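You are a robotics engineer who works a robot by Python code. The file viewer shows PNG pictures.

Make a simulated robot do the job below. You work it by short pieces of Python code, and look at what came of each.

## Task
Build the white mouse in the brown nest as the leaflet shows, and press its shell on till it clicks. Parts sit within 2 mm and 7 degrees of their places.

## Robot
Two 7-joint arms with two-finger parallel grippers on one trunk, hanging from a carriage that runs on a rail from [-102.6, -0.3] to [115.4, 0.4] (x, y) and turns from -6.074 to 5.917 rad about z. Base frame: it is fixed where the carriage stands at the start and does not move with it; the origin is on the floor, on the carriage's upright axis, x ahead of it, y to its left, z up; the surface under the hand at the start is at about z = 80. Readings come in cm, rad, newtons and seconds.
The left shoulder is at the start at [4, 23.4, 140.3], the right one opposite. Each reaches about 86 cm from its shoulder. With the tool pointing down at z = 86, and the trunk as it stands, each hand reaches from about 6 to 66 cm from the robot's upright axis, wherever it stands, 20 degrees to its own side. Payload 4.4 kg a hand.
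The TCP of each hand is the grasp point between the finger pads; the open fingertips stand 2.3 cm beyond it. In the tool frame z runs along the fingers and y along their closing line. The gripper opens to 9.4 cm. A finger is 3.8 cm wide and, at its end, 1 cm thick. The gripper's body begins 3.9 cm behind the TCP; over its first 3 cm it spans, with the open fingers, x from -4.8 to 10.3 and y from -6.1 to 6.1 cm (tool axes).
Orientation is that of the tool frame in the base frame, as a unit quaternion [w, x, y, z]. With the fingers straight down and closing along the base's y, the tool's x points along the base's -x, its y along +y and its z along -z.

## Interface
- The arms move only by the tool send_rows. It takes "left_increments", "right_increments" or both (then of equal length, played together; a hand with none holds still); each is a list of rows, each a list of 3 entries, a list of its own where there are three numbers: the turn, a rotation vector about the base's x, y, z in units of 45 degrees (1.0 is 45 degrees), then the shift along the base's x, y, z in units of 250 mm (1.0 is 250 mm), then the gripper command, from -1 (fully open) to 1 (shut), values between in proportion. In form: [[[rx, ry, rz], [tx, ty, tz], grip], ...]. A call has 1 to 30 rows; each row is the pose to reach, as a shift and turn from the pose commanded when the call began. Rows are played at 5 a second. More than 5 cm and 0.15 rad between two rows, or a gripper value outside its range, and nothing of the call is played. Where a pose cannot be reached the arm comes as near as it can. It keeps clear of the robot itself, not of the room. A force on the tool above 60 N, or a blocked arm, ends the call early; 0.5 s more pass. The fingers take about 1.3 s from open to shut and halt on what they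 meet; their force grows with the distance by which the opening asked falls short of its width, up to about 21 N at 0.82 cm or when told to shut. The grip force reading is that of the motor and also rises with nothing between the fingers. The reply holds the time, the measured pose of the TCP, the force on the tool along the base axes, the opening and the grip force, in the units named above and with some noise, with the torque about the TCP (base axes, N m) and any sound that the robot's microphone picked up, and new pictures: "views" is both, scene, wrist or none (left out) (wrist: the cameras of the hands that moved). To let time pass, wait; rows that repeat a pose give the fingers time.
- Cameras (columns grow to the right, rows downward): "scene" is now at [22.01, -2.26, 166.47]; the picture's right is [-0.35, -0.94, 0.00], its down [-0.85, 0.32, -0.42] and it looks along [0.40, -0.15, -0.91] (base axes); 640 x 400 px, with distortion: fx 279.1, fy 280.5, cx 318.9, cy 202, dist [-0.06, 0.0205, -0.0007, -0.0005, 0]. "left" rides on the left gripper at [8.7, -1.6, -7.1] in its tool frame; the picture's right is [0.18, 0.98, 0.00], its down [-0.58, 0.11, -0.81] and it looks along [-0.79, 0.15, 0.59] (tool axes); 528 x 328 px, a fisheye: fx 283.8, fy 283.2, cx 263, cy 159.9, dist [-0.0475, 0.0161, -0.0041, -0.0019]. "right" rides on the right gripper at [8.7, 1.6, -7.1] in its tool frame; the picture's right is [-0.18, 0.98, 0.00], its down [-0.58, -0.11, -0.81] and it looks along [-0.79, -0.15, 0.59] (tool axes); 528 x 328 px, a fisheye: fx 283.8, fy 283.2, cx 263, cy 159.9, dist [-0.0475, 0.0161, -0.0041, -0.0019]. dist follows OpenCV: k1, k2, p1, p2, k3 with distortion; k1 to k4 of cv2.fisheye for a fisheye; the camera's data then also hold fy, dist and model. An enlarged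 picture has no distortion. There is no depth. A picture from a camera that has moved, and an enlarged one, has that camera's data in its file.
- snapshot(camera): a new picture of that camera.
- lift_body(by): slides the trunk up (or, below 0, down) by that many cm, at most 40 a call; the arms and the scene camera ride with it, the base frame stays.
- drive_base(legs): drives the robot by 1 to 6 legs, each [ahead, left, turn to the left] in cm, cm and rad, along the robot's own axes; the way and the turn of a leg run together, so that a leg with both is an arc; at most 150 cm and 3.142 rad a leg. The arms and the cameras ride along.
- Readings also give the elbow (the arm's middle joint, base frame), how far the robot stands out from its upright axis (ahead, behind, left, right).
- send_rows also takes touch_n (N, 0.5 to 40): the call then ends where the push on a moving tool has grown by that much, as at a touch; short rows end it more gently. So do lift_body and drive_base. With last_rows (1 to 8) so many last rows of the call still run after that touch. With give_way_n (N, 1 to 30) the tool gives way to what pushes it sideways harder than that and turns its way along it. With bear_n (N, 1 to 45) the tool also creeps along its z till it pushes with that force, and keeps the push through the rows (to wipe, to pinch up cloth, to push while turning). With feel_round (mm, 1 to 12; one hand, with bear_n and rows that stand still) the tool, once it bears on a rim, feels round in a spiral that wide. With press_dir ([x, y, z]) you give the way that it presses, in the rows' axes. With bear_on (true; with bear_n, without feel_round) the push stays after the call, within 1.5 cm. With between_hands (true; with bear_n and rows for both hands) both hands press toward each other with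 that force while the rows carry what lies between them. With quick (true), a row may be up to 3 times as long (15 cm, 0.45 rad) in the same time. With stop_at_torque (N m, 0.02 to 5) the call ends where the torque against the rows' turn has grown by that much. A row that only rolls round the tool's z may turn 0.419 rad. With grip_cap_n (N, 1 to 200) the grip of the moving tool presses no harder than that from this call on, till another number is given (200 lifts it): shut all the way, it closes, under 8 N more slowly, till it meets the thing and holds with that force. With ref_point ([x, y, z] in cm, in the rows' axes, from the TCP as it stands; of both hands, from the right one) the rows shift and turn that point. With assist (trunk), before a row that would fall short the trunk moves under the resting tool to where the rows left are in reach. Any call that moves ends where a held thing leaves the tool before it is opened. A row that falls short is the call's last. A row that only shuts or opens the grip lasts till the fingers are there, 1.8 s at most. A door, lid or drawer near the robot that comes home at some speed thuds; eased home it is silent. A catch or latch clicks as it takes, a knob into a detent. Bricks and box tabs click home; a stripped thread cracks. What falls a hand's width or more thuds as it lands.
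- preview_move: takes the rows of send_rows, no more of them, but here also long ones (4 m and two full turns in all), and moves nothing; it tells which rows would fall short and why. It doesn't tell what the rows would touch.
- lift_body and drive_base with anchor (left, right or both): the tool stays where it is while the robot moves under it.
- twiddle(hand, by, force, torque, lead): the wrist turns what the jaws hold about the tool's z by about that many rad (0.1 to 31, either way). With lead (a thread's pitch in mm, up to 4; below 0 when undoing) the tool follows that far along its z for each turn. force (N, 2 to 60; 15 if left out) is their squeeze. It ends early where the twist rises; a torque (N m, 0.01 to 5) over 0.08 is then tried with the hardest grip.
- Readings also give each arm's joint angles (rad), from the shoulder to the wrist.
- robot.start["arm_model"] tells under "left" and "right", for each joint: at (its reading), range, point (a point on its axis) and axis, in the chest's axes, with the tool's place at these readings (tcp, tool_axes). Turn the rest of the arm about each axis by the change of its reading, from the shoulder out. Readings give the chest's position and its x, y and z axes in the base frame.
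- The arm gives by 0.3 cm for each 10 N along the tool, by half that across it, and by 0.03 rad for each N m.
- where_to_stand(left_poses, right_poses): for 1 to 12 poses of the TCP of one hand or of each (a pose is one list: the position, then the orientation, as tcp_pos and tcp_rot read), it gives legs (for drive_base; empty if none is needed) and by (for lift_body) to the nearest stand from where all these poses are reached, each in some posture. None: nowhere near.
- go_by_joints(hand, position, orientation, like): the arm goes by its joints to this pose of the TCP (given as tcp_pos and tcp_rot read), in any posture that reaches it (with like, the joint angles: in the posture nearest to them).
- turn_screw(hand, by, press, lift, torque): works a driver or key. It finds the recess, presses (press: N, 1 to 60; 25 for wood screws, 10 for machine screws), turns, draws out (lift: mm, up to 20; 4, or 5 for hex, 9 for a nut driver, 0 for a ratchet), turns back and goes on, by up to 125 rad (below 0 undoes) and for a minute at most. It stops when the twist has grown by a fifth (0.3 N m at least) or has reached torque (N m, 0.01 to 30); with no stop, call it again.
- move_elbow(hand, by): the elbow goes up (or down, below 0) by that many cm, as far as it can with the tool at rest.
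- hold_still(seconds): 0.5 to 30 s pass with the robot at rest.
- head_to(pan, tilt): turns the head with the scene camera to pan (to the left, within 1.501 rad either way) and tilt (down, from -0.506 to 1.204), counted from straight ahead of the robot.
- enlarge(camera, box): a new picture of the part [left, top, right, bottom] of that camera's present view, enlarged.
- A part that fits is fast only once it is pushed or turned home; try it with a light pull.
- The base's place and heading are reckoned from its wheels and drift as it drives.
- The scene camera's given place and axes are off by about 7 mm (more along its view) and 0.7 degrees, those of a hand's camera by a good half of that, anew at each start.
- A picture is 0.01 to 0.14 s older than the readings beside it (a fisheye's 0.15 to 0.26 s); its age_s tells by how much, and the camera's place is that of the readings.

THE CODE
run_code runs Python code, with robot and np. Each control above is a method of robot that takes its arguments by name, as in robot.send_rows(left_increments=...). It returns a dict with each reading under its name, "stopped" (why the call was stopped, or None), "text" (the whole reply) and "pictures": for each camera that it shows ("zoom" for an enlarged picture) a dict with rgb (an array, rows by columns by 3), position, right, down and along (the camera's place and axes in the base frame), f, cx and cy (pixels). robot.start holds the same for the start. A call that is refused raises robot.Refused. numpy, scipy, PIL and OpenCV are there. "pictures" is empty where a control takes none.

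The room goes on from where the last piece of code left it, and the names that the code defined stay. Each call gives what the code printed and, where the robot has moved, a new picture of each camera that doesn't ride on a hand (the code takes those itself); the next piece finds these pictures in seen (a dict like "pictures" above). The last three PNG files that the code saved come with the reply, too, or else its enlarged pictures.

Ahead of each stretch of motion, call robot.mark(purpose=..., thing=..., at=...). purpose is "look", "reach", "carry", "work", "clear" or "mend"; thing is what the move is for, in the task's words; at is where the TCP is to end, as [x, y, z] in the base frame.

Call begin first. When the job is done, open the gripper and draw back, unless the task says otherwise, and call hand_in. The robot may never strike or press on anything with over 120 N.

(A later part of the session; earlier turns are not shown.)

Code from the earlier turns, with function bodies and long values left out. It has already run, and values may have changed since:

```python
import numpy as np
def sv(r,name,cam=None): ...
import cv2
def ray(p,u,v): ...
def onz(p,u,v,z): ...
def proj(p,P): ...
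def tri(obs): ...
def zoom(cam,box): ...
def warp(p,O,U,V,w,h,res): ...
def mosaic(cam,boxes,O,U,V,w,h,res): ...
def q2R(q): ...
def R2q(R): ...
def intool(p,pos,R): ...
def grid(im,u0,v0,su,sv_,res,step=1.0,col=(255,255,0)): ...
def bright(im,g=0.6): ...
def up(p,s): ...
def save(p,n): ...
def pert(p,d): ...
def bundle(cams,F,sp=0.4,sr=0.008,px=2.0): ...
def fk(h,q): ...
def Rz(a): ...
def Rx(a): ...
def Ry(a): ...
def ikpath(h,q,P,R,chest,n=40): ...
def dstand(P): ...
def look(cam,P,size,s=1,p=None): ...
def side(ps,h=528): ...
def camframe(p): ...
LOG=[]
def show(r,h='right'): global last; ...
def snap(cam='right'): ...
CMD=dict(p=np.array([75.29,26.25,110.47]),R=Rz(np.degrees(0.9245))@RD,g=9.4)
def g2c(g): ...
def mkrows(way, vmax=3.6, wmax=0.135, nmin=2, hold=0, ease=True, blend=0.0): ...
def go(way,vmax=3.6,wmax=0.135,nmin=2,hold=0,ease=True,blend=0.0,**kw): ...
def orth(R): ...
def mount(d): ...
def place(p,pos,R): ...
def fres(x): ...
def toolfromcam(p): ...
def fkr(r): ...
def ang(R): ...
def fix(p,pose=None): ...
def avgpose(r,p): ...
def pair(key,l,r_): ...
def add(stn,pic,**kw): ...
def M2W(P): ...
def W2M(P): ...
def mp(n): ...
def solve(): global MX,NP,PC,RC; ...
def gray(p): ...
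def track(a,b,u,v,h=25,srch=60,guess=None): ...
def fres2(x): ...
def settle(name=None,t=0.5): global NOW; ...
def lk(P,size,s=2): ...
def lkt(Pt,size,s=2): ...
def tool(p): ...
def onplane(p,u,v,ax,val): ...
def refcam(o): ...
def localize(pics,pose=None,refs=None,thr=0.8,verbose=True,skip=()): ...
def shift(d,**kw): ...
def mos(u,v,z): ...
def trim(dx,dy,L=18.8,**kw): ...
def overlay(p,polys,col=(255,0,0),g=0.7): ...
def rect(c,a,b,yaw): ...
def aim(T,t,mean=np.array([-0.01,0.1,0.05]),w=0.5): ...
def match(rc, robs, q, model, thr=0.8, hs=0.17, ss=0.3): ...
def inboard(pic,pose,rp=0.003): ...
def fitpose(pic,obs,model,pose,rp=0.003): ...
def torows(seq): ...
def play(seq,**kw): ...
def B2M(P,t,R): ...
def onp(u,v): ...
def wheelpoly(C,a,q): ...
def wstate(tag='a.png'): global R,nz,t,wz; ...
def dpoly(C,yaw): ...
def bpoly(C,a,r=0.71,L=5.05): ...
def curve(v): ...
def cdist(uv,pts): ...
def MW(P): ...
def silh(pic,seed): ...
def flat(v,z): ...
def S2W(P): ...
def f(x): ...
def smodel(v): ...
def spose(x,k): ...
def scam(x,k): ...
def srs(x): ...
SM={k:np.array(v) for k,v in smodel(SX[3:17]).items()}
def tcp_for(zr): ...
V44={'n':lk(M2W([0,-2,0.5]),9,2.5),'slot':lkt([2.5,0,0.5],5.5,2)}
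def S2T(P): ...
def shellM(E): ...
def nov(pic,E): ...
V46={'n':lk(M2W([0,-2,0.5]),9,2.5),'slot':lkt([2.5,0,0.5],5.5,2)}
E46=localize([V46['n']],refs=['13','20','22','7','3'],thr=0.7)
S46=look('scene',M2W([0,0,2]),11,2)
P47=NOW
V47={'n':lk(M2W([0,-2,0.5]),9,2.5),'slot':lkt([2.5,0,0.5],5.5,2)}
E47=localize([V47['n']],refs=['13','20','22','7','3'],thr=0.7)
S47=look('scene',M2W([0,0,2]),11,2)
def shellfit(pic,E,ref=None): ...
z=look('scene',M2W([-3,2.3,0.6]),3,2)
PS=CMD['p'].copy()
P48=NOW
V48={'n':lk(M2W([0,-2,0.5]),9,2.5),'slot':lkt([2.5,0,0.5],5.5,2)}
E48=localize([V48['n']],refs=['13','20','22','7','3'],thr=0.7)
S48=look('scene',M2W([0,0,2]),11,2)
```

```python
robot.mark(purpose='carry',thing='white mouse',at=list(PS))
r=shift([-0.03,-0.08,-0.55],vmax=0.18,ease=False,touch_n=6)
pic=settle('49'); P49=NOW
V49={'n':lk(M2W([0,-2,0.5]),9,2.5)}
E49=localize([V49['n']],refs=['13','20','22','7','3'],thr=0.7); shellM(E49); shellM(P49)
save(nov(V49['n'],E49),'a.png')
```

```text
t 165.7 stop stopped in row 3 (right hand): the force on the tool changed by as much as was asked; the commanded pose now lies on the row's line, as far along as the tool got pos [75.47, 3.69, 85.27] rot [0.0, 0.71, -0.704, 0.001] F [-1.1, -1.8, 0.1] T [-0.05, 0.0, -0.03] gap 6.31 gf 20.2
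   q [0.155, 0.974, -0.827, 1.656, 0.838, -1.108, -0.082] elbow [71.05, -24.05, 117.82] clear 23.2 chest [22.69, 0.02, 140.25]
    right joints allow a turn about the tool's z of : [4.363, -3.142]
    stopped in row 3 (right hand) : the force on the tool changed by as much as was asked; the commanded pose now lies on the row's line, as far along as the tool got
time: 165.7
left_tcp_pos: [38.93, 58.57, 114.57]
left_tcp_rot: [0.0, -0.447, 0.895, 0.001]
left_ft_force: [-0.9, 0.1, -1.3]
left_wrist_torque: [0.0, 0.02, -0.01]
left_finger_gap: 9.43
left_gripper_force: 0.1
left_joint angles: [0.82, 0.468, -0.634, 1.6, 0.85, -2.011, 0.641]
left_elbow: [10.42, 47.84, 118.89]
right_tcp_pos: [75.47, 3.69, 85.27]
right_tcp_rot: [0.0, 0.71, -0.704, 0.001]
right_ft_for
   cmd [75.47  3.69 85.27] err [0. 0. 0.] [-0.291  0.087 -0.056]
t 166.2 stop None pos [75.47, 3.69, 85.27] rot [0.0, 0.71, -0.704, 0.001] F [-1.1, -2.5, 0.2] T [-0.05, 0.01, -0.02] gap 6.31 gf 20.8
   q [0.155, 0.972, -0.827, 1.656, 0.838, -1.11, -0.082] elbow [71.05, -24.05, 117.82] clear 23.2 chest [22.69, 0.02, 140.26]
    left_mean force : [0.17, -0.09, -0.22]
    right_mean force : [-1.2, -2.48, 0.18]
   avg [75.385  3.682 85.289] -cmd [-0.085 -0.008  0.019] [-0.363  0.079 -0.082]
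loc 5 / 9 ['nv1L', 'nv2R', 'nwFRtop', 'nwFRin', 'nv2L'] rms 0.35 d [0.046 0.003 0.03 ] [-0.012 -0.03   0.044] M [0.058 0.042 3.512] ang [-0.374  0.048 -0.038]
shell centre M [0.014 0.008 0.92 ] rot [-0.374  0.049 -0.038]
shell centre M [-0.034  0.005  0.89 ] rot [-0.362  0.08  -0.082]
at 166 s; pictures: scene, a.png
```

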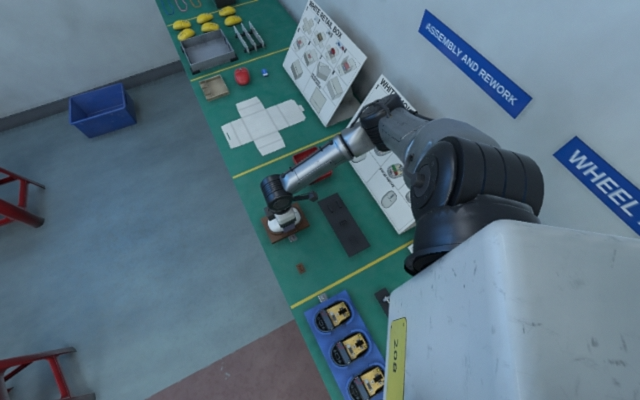

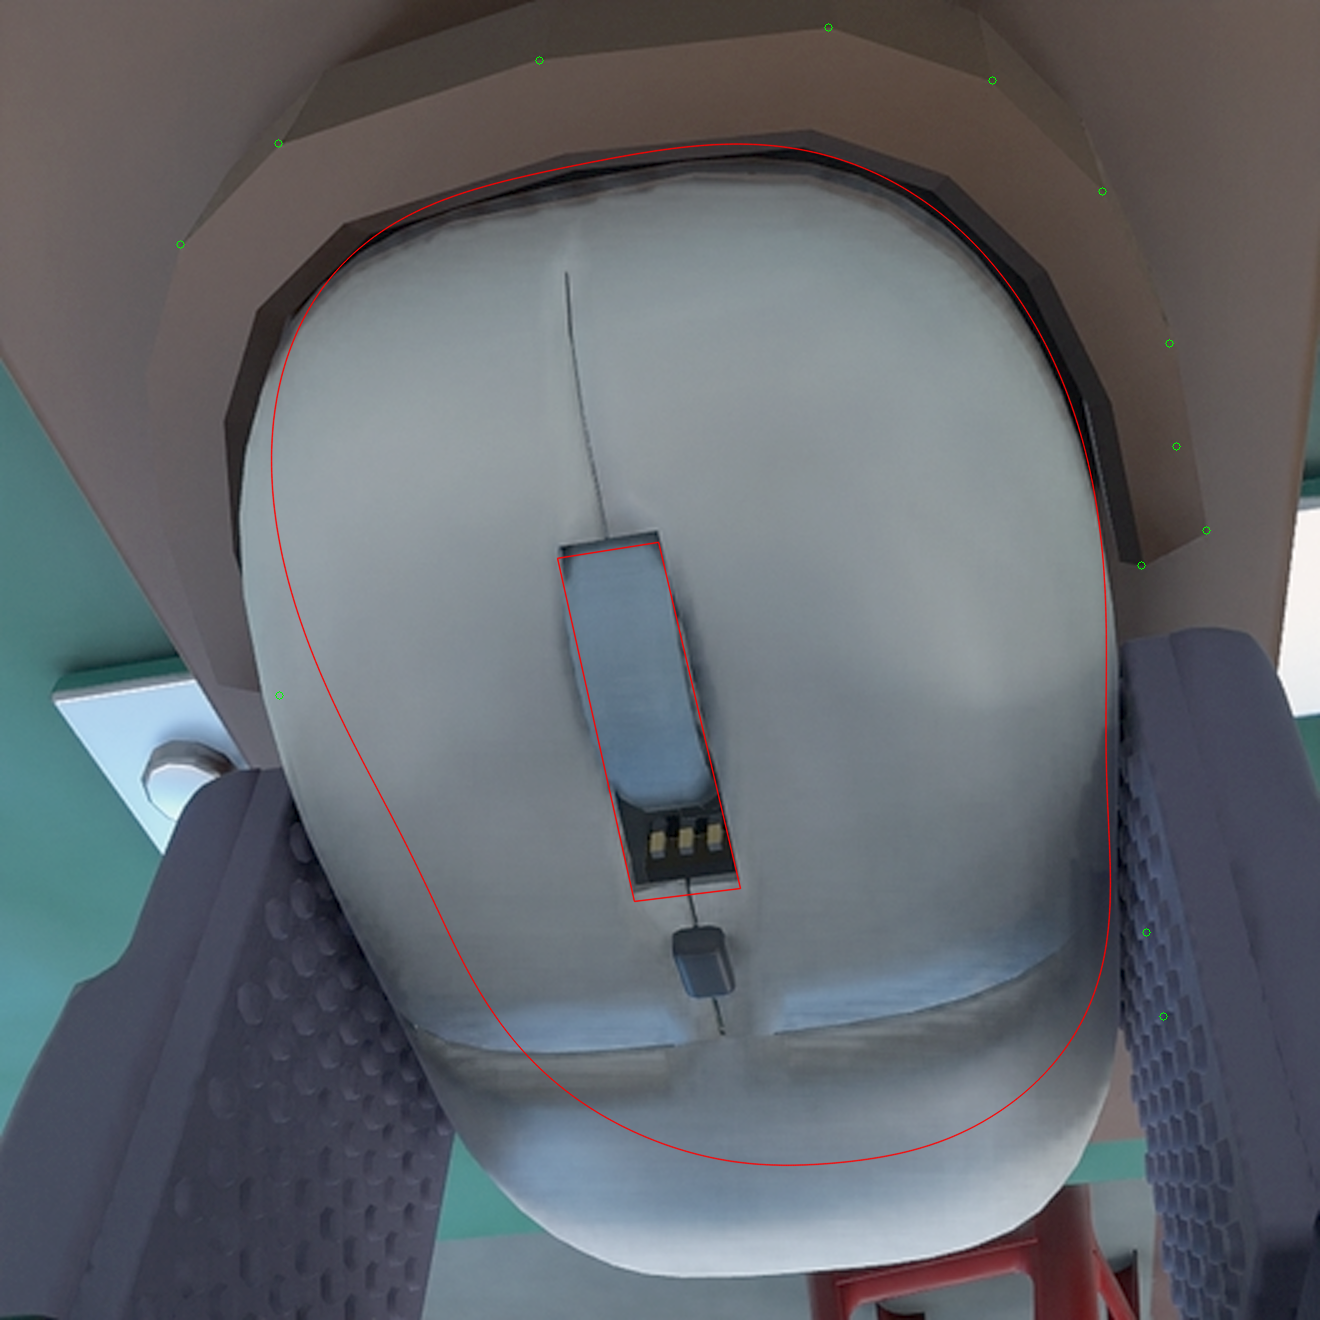

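```python
r=go([([75.40,3.57,85.2],None,None),([75.39,3.56,84.9],None,None)],vmax=0.15,ease=False)
pic=settle('50'); P50=NOW
V50={'n':lk(M2W([0,-2,0.5]),9,2.5),'slot':lkt([2.5,0,0.5],5.5,2)}
E50=localize([V50['n']],refs=['13','20','22','7','3'],thr=0.7); shellM(E50); shellM(P50)
print(shellfit(V50['slot'],E50)); print('chip',track(V47['slot'],V50['slot'],592,645,h=20,srch=60))
save(nov(V50['n'],E50),'a.png')
```

```text
t 167.3 stop None pos [75.4, 3.62, 85.02] rot [-0.001, 0.71, -0.704, 0.0] F [0.3, -0.3, 0.1] T [0.05, 0.0, 0.01] gap 6.31 gf 19.9
   q [0.152, 0.97, -0.827, 1.651, 0.834, -1.101, -0.084] elbow [70.89, -24.34, 117.92] clear 23.0 chest [22.71, 0.04, 140.26]
    right joints allow a turn about the tool's z of : [4.363, -3.142]
   cmd [75.39  3.56 84.9 ] err [0.01 0.06 0.12] [-0.129  0.088 -0.055]
t 167.8 stop None pos [75.4, 3.62, 85.03] rot [-0.001, 0.71, -0.704, 0.0] F [-0.1, -0.2, 0.1] T [0.06, 0.04, 0.01] gap 6.31 gf 20.6
   q [0.152, 0.97, -0.827, 1.651, 0.834, -1.1, -0.084] elbow [70.89, -24.34, 117.92] clear 23.0 chest [22.71, 0.05, 140.26]
    left_mean force : [-0.2, 0.31, -0.18]
    right_mean force : [0.22, -0.02, 0.31]
   avg [75.386  3.665 85.051] -cmd [-0.004  0.105  0.151] [-0.127 -0.014 -0.017]
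loc 6 / 9 ['nv1L', 'nv2R', 'nwFRtop', 'nwFRin', 'nv2L', 'nv3L'] rms 0.36 d [ 0.001 -0.011  0.023] [-0.014 -0.04   0.032] M [0.014 0.011 3.267] ang [-0.141 -0.053  0.016]
shell centre M [-0.026 -0.013  0.675] rot [-0.142 -0.053  0.016]
shell centre M [-0.029 -0.001  0.652] rot [-0.127 -0.013 -0.017]
{'F-': (np.float64(448.5227870237551), np.float64(313.59369870426656), 0.97), 'F+': (np.float64(560.4631642591032), np.float64(294.8146052399751), 0.99), 'R-': (np.float64(532.6613093977548), np.float64(696.5779116219858), 0.99), 'R+': (np.float64(650.0848534447489), np.float64(682.2685205452185), 0.99), 'C': (np.float64(632.4844234723528), np.float64(851.5516861173305), 0.83), 'I-': (np.float64(577.1836262075094), np.float64(865.3803353218527), 0.97), 'I+': (np.float64(687.7516421635235), np.float64(852.6774221288113), 0.95), 'N': (np.float64(460.4723737170565), np.float64(15.049660871109154), 0.85)}
chip ((592, 645), 1.0)
at 168 s; pictures: scene, a.png
```

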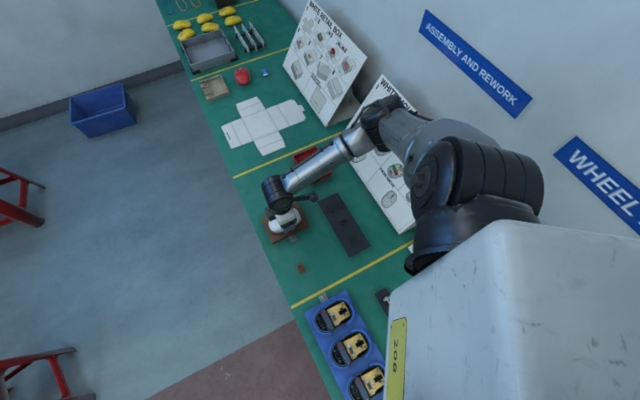

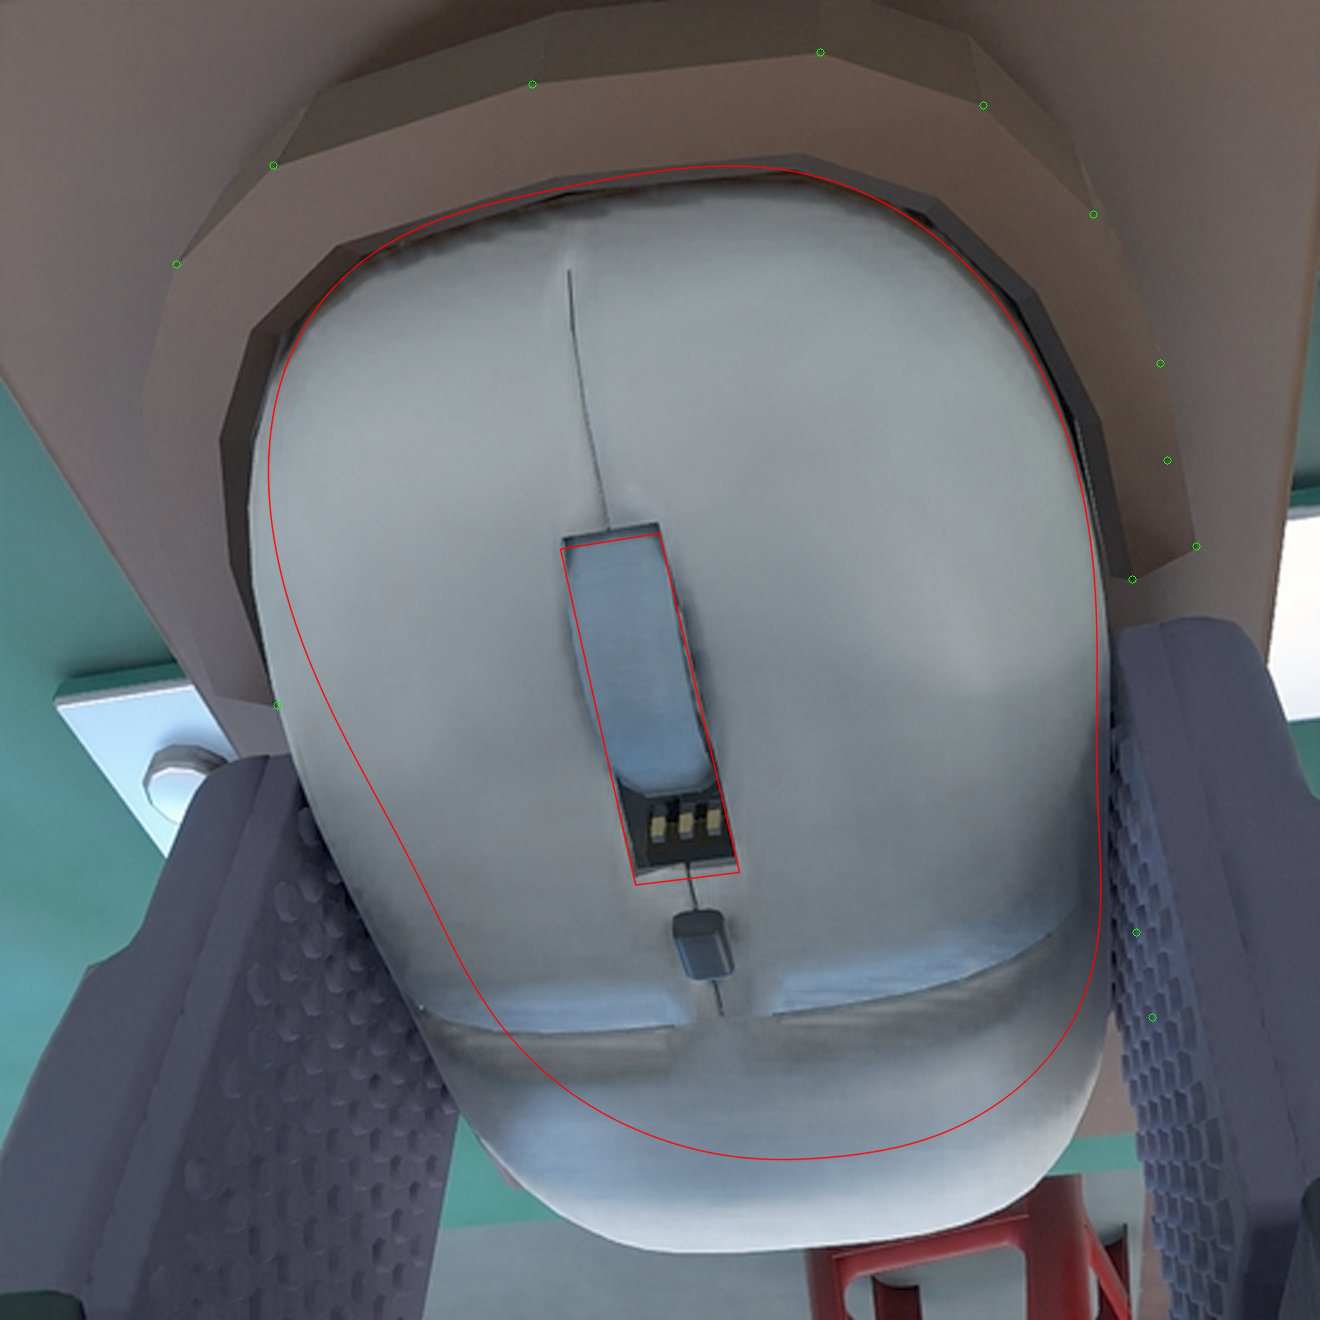

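```python
p0=CMD['p'].copy()
robot.mark(purpose='clear',thing='white mouse',at=list(p0+[0,0,16]))
go([(None,None,8.4)],nmin=1)
go([(p0+[0,0,16],None,9.3)],vmax=3.0)
pic=settle('51')
s=snap('scene'); SF=look('scene',M2W([0,0,1.2]),11,2); save(SF,'a.png')
save(look('scene',[75,-5,80.5],45,2),'b.png'); save(up(s,2),'c.png')
```

```text
t 168.5 stop None pos [75.41, 3.61, 85.03] rot [-0.001, 0.71, -0.704, 0.0] F [0.2, 0.6, 0.7] T [0.0, -0.03, 0.01] gap 8.41 gf 0.1
   q [0.152, 0.97, -0.827, 1.651, 0.834, -1.1, -0.084] elbow [70.89, -24.34, 117.92] clear 23.0 chest [22.71, 0.05, 140.26]
    left_mean force : [-0.03, 0.29, 0.09]
    right_mean force : [-0.02, -0.35, -0.06]
    right joints allow a turn about the tool's z of : [4.363, -3.142]
   cmd [75.39  3.56 84.9 ] err [0.02 0.05 0.13] [-0.129  0.088 -0.055]
t 170.7 stop None pos [75.39, 3.79, 100.99] rot [-0.004, 0.71, -0.704, 0.001] F [0.1, 0.3, 0.1] T [-0.03, 0.01, -0.02] gap 9.32 gf 0.1
   q [0.199, 1.234, -0.709, 2.063, 1.023, -1.319, 0.063] elbow [74.58, -27.63, 126.72] clear 26.4 chest [22.7, 0.05, 140.26]
    right joints allow a turn about the tool's z of : [3.665, -3.142]
   cmd [ 75.39   3.56 100.9 ] err [0.   0.23 0.09] [ 0.035 -0.236 -0.056]
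t 171.2 stop None pos [75.4, 3.78, 100.97] rot [-0.004, 0.71, -0.704, 0.001] F [0.1, -0.6, 0.5] T [0.01, 0.0, -0.03] gap 9.32 gf 0.1
   q [0.199, 1.234, -0.709, 2.061, 1.023, -1.319, 0.063] elbow [74.58, -27.63, 126.72] clear 26.4 chest [22.71, 0.05, 140.26]
    left_mean force : [0.2, 0.37, 0.36]
    right_mean force : [-0.15, 0.14, -0.23]
   avg [ 75.369   3.695 100.993] -cmd [-0.021  0.135  0.093] [-0.065 -0.212 -0.104]
at 171 s; pictures: scene, a.png, b.png, c.png
```

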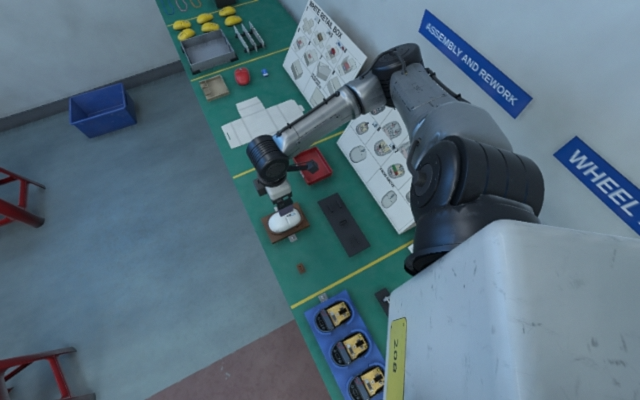

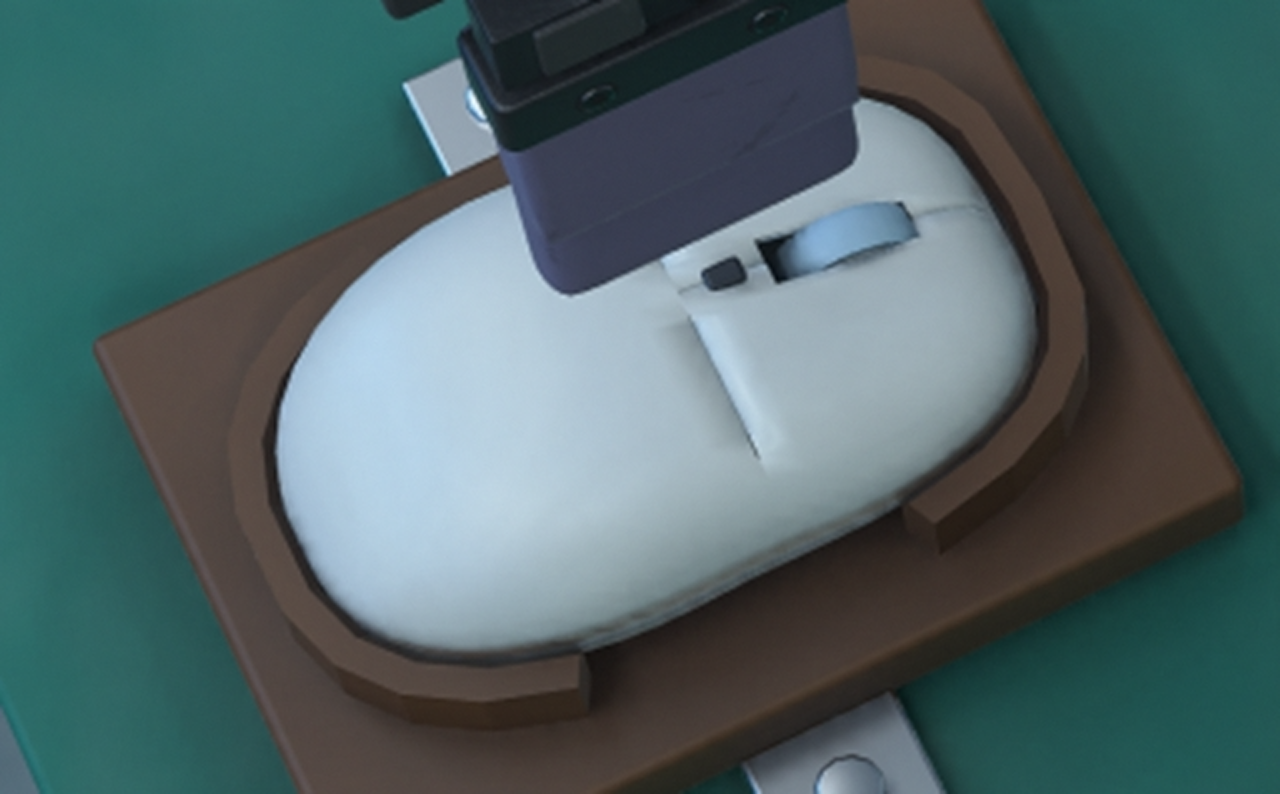

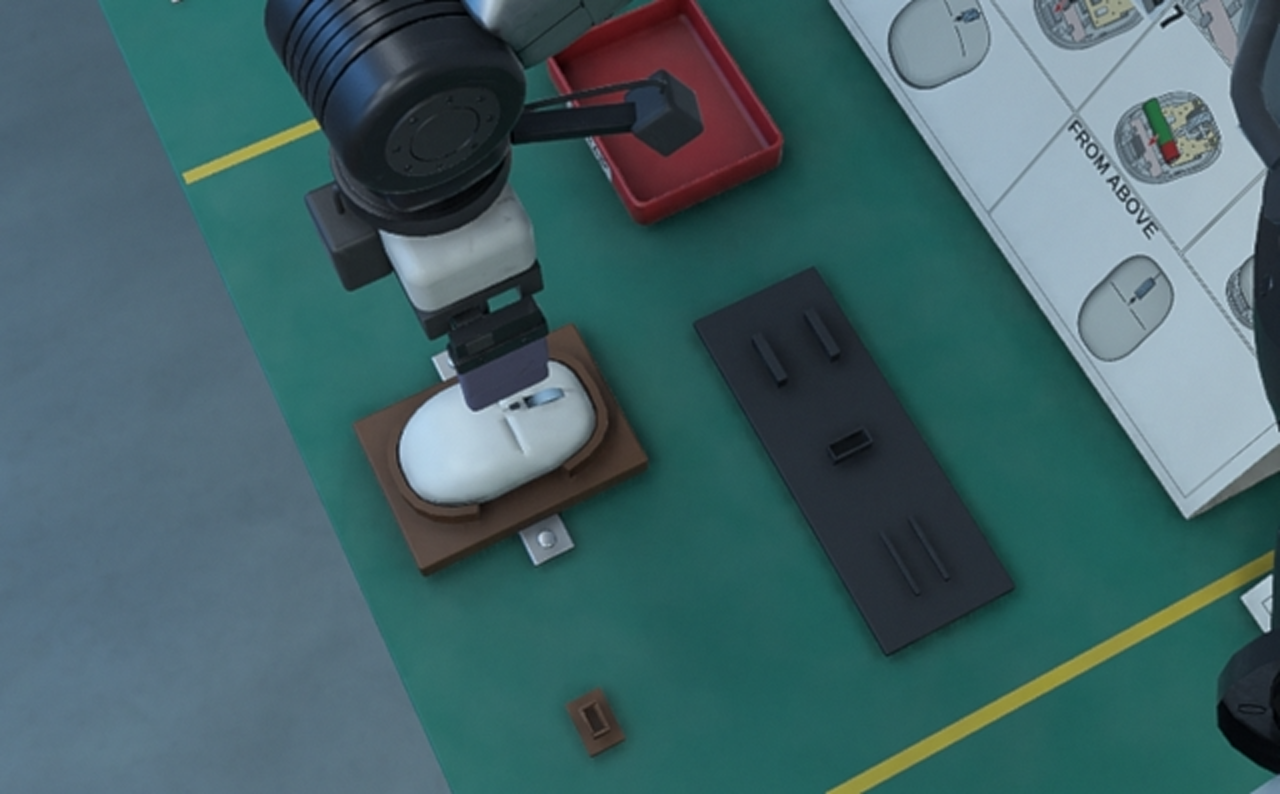

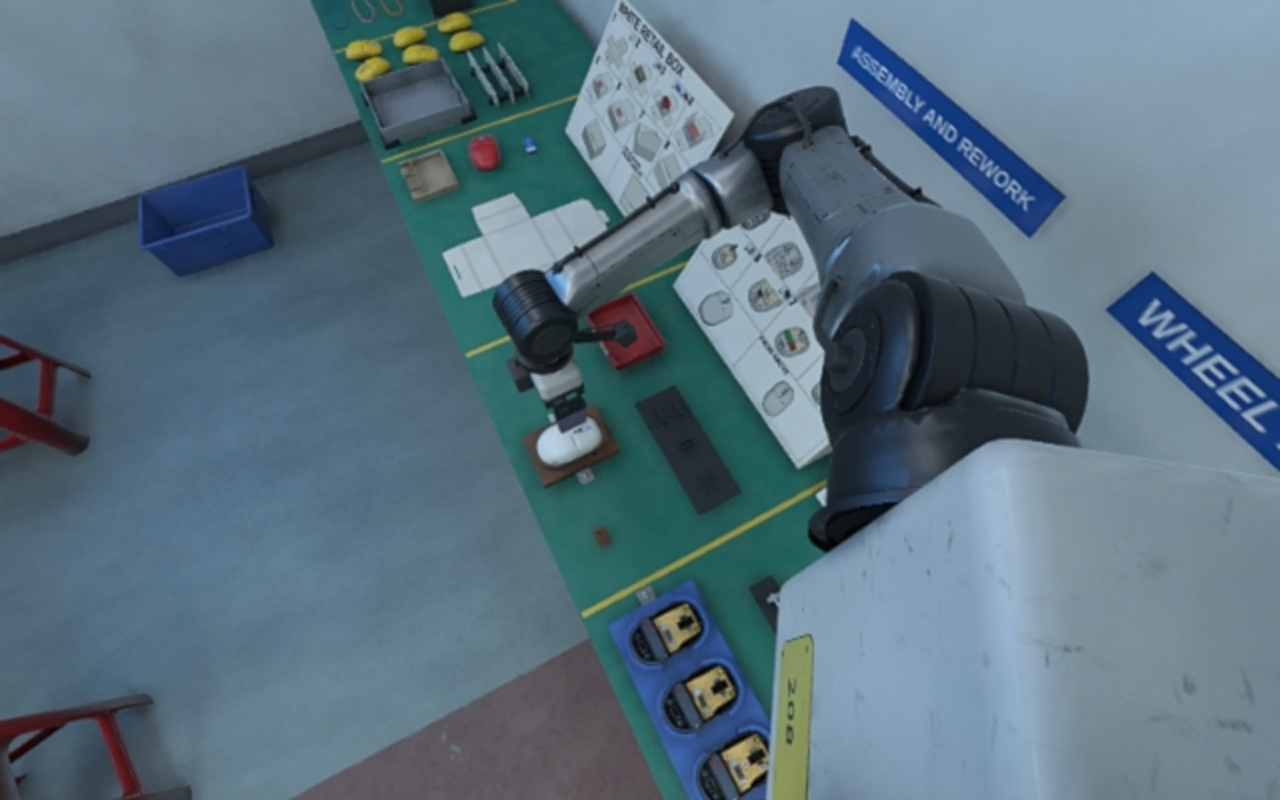

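Request:
hand_in()

```text
Handed in.
```

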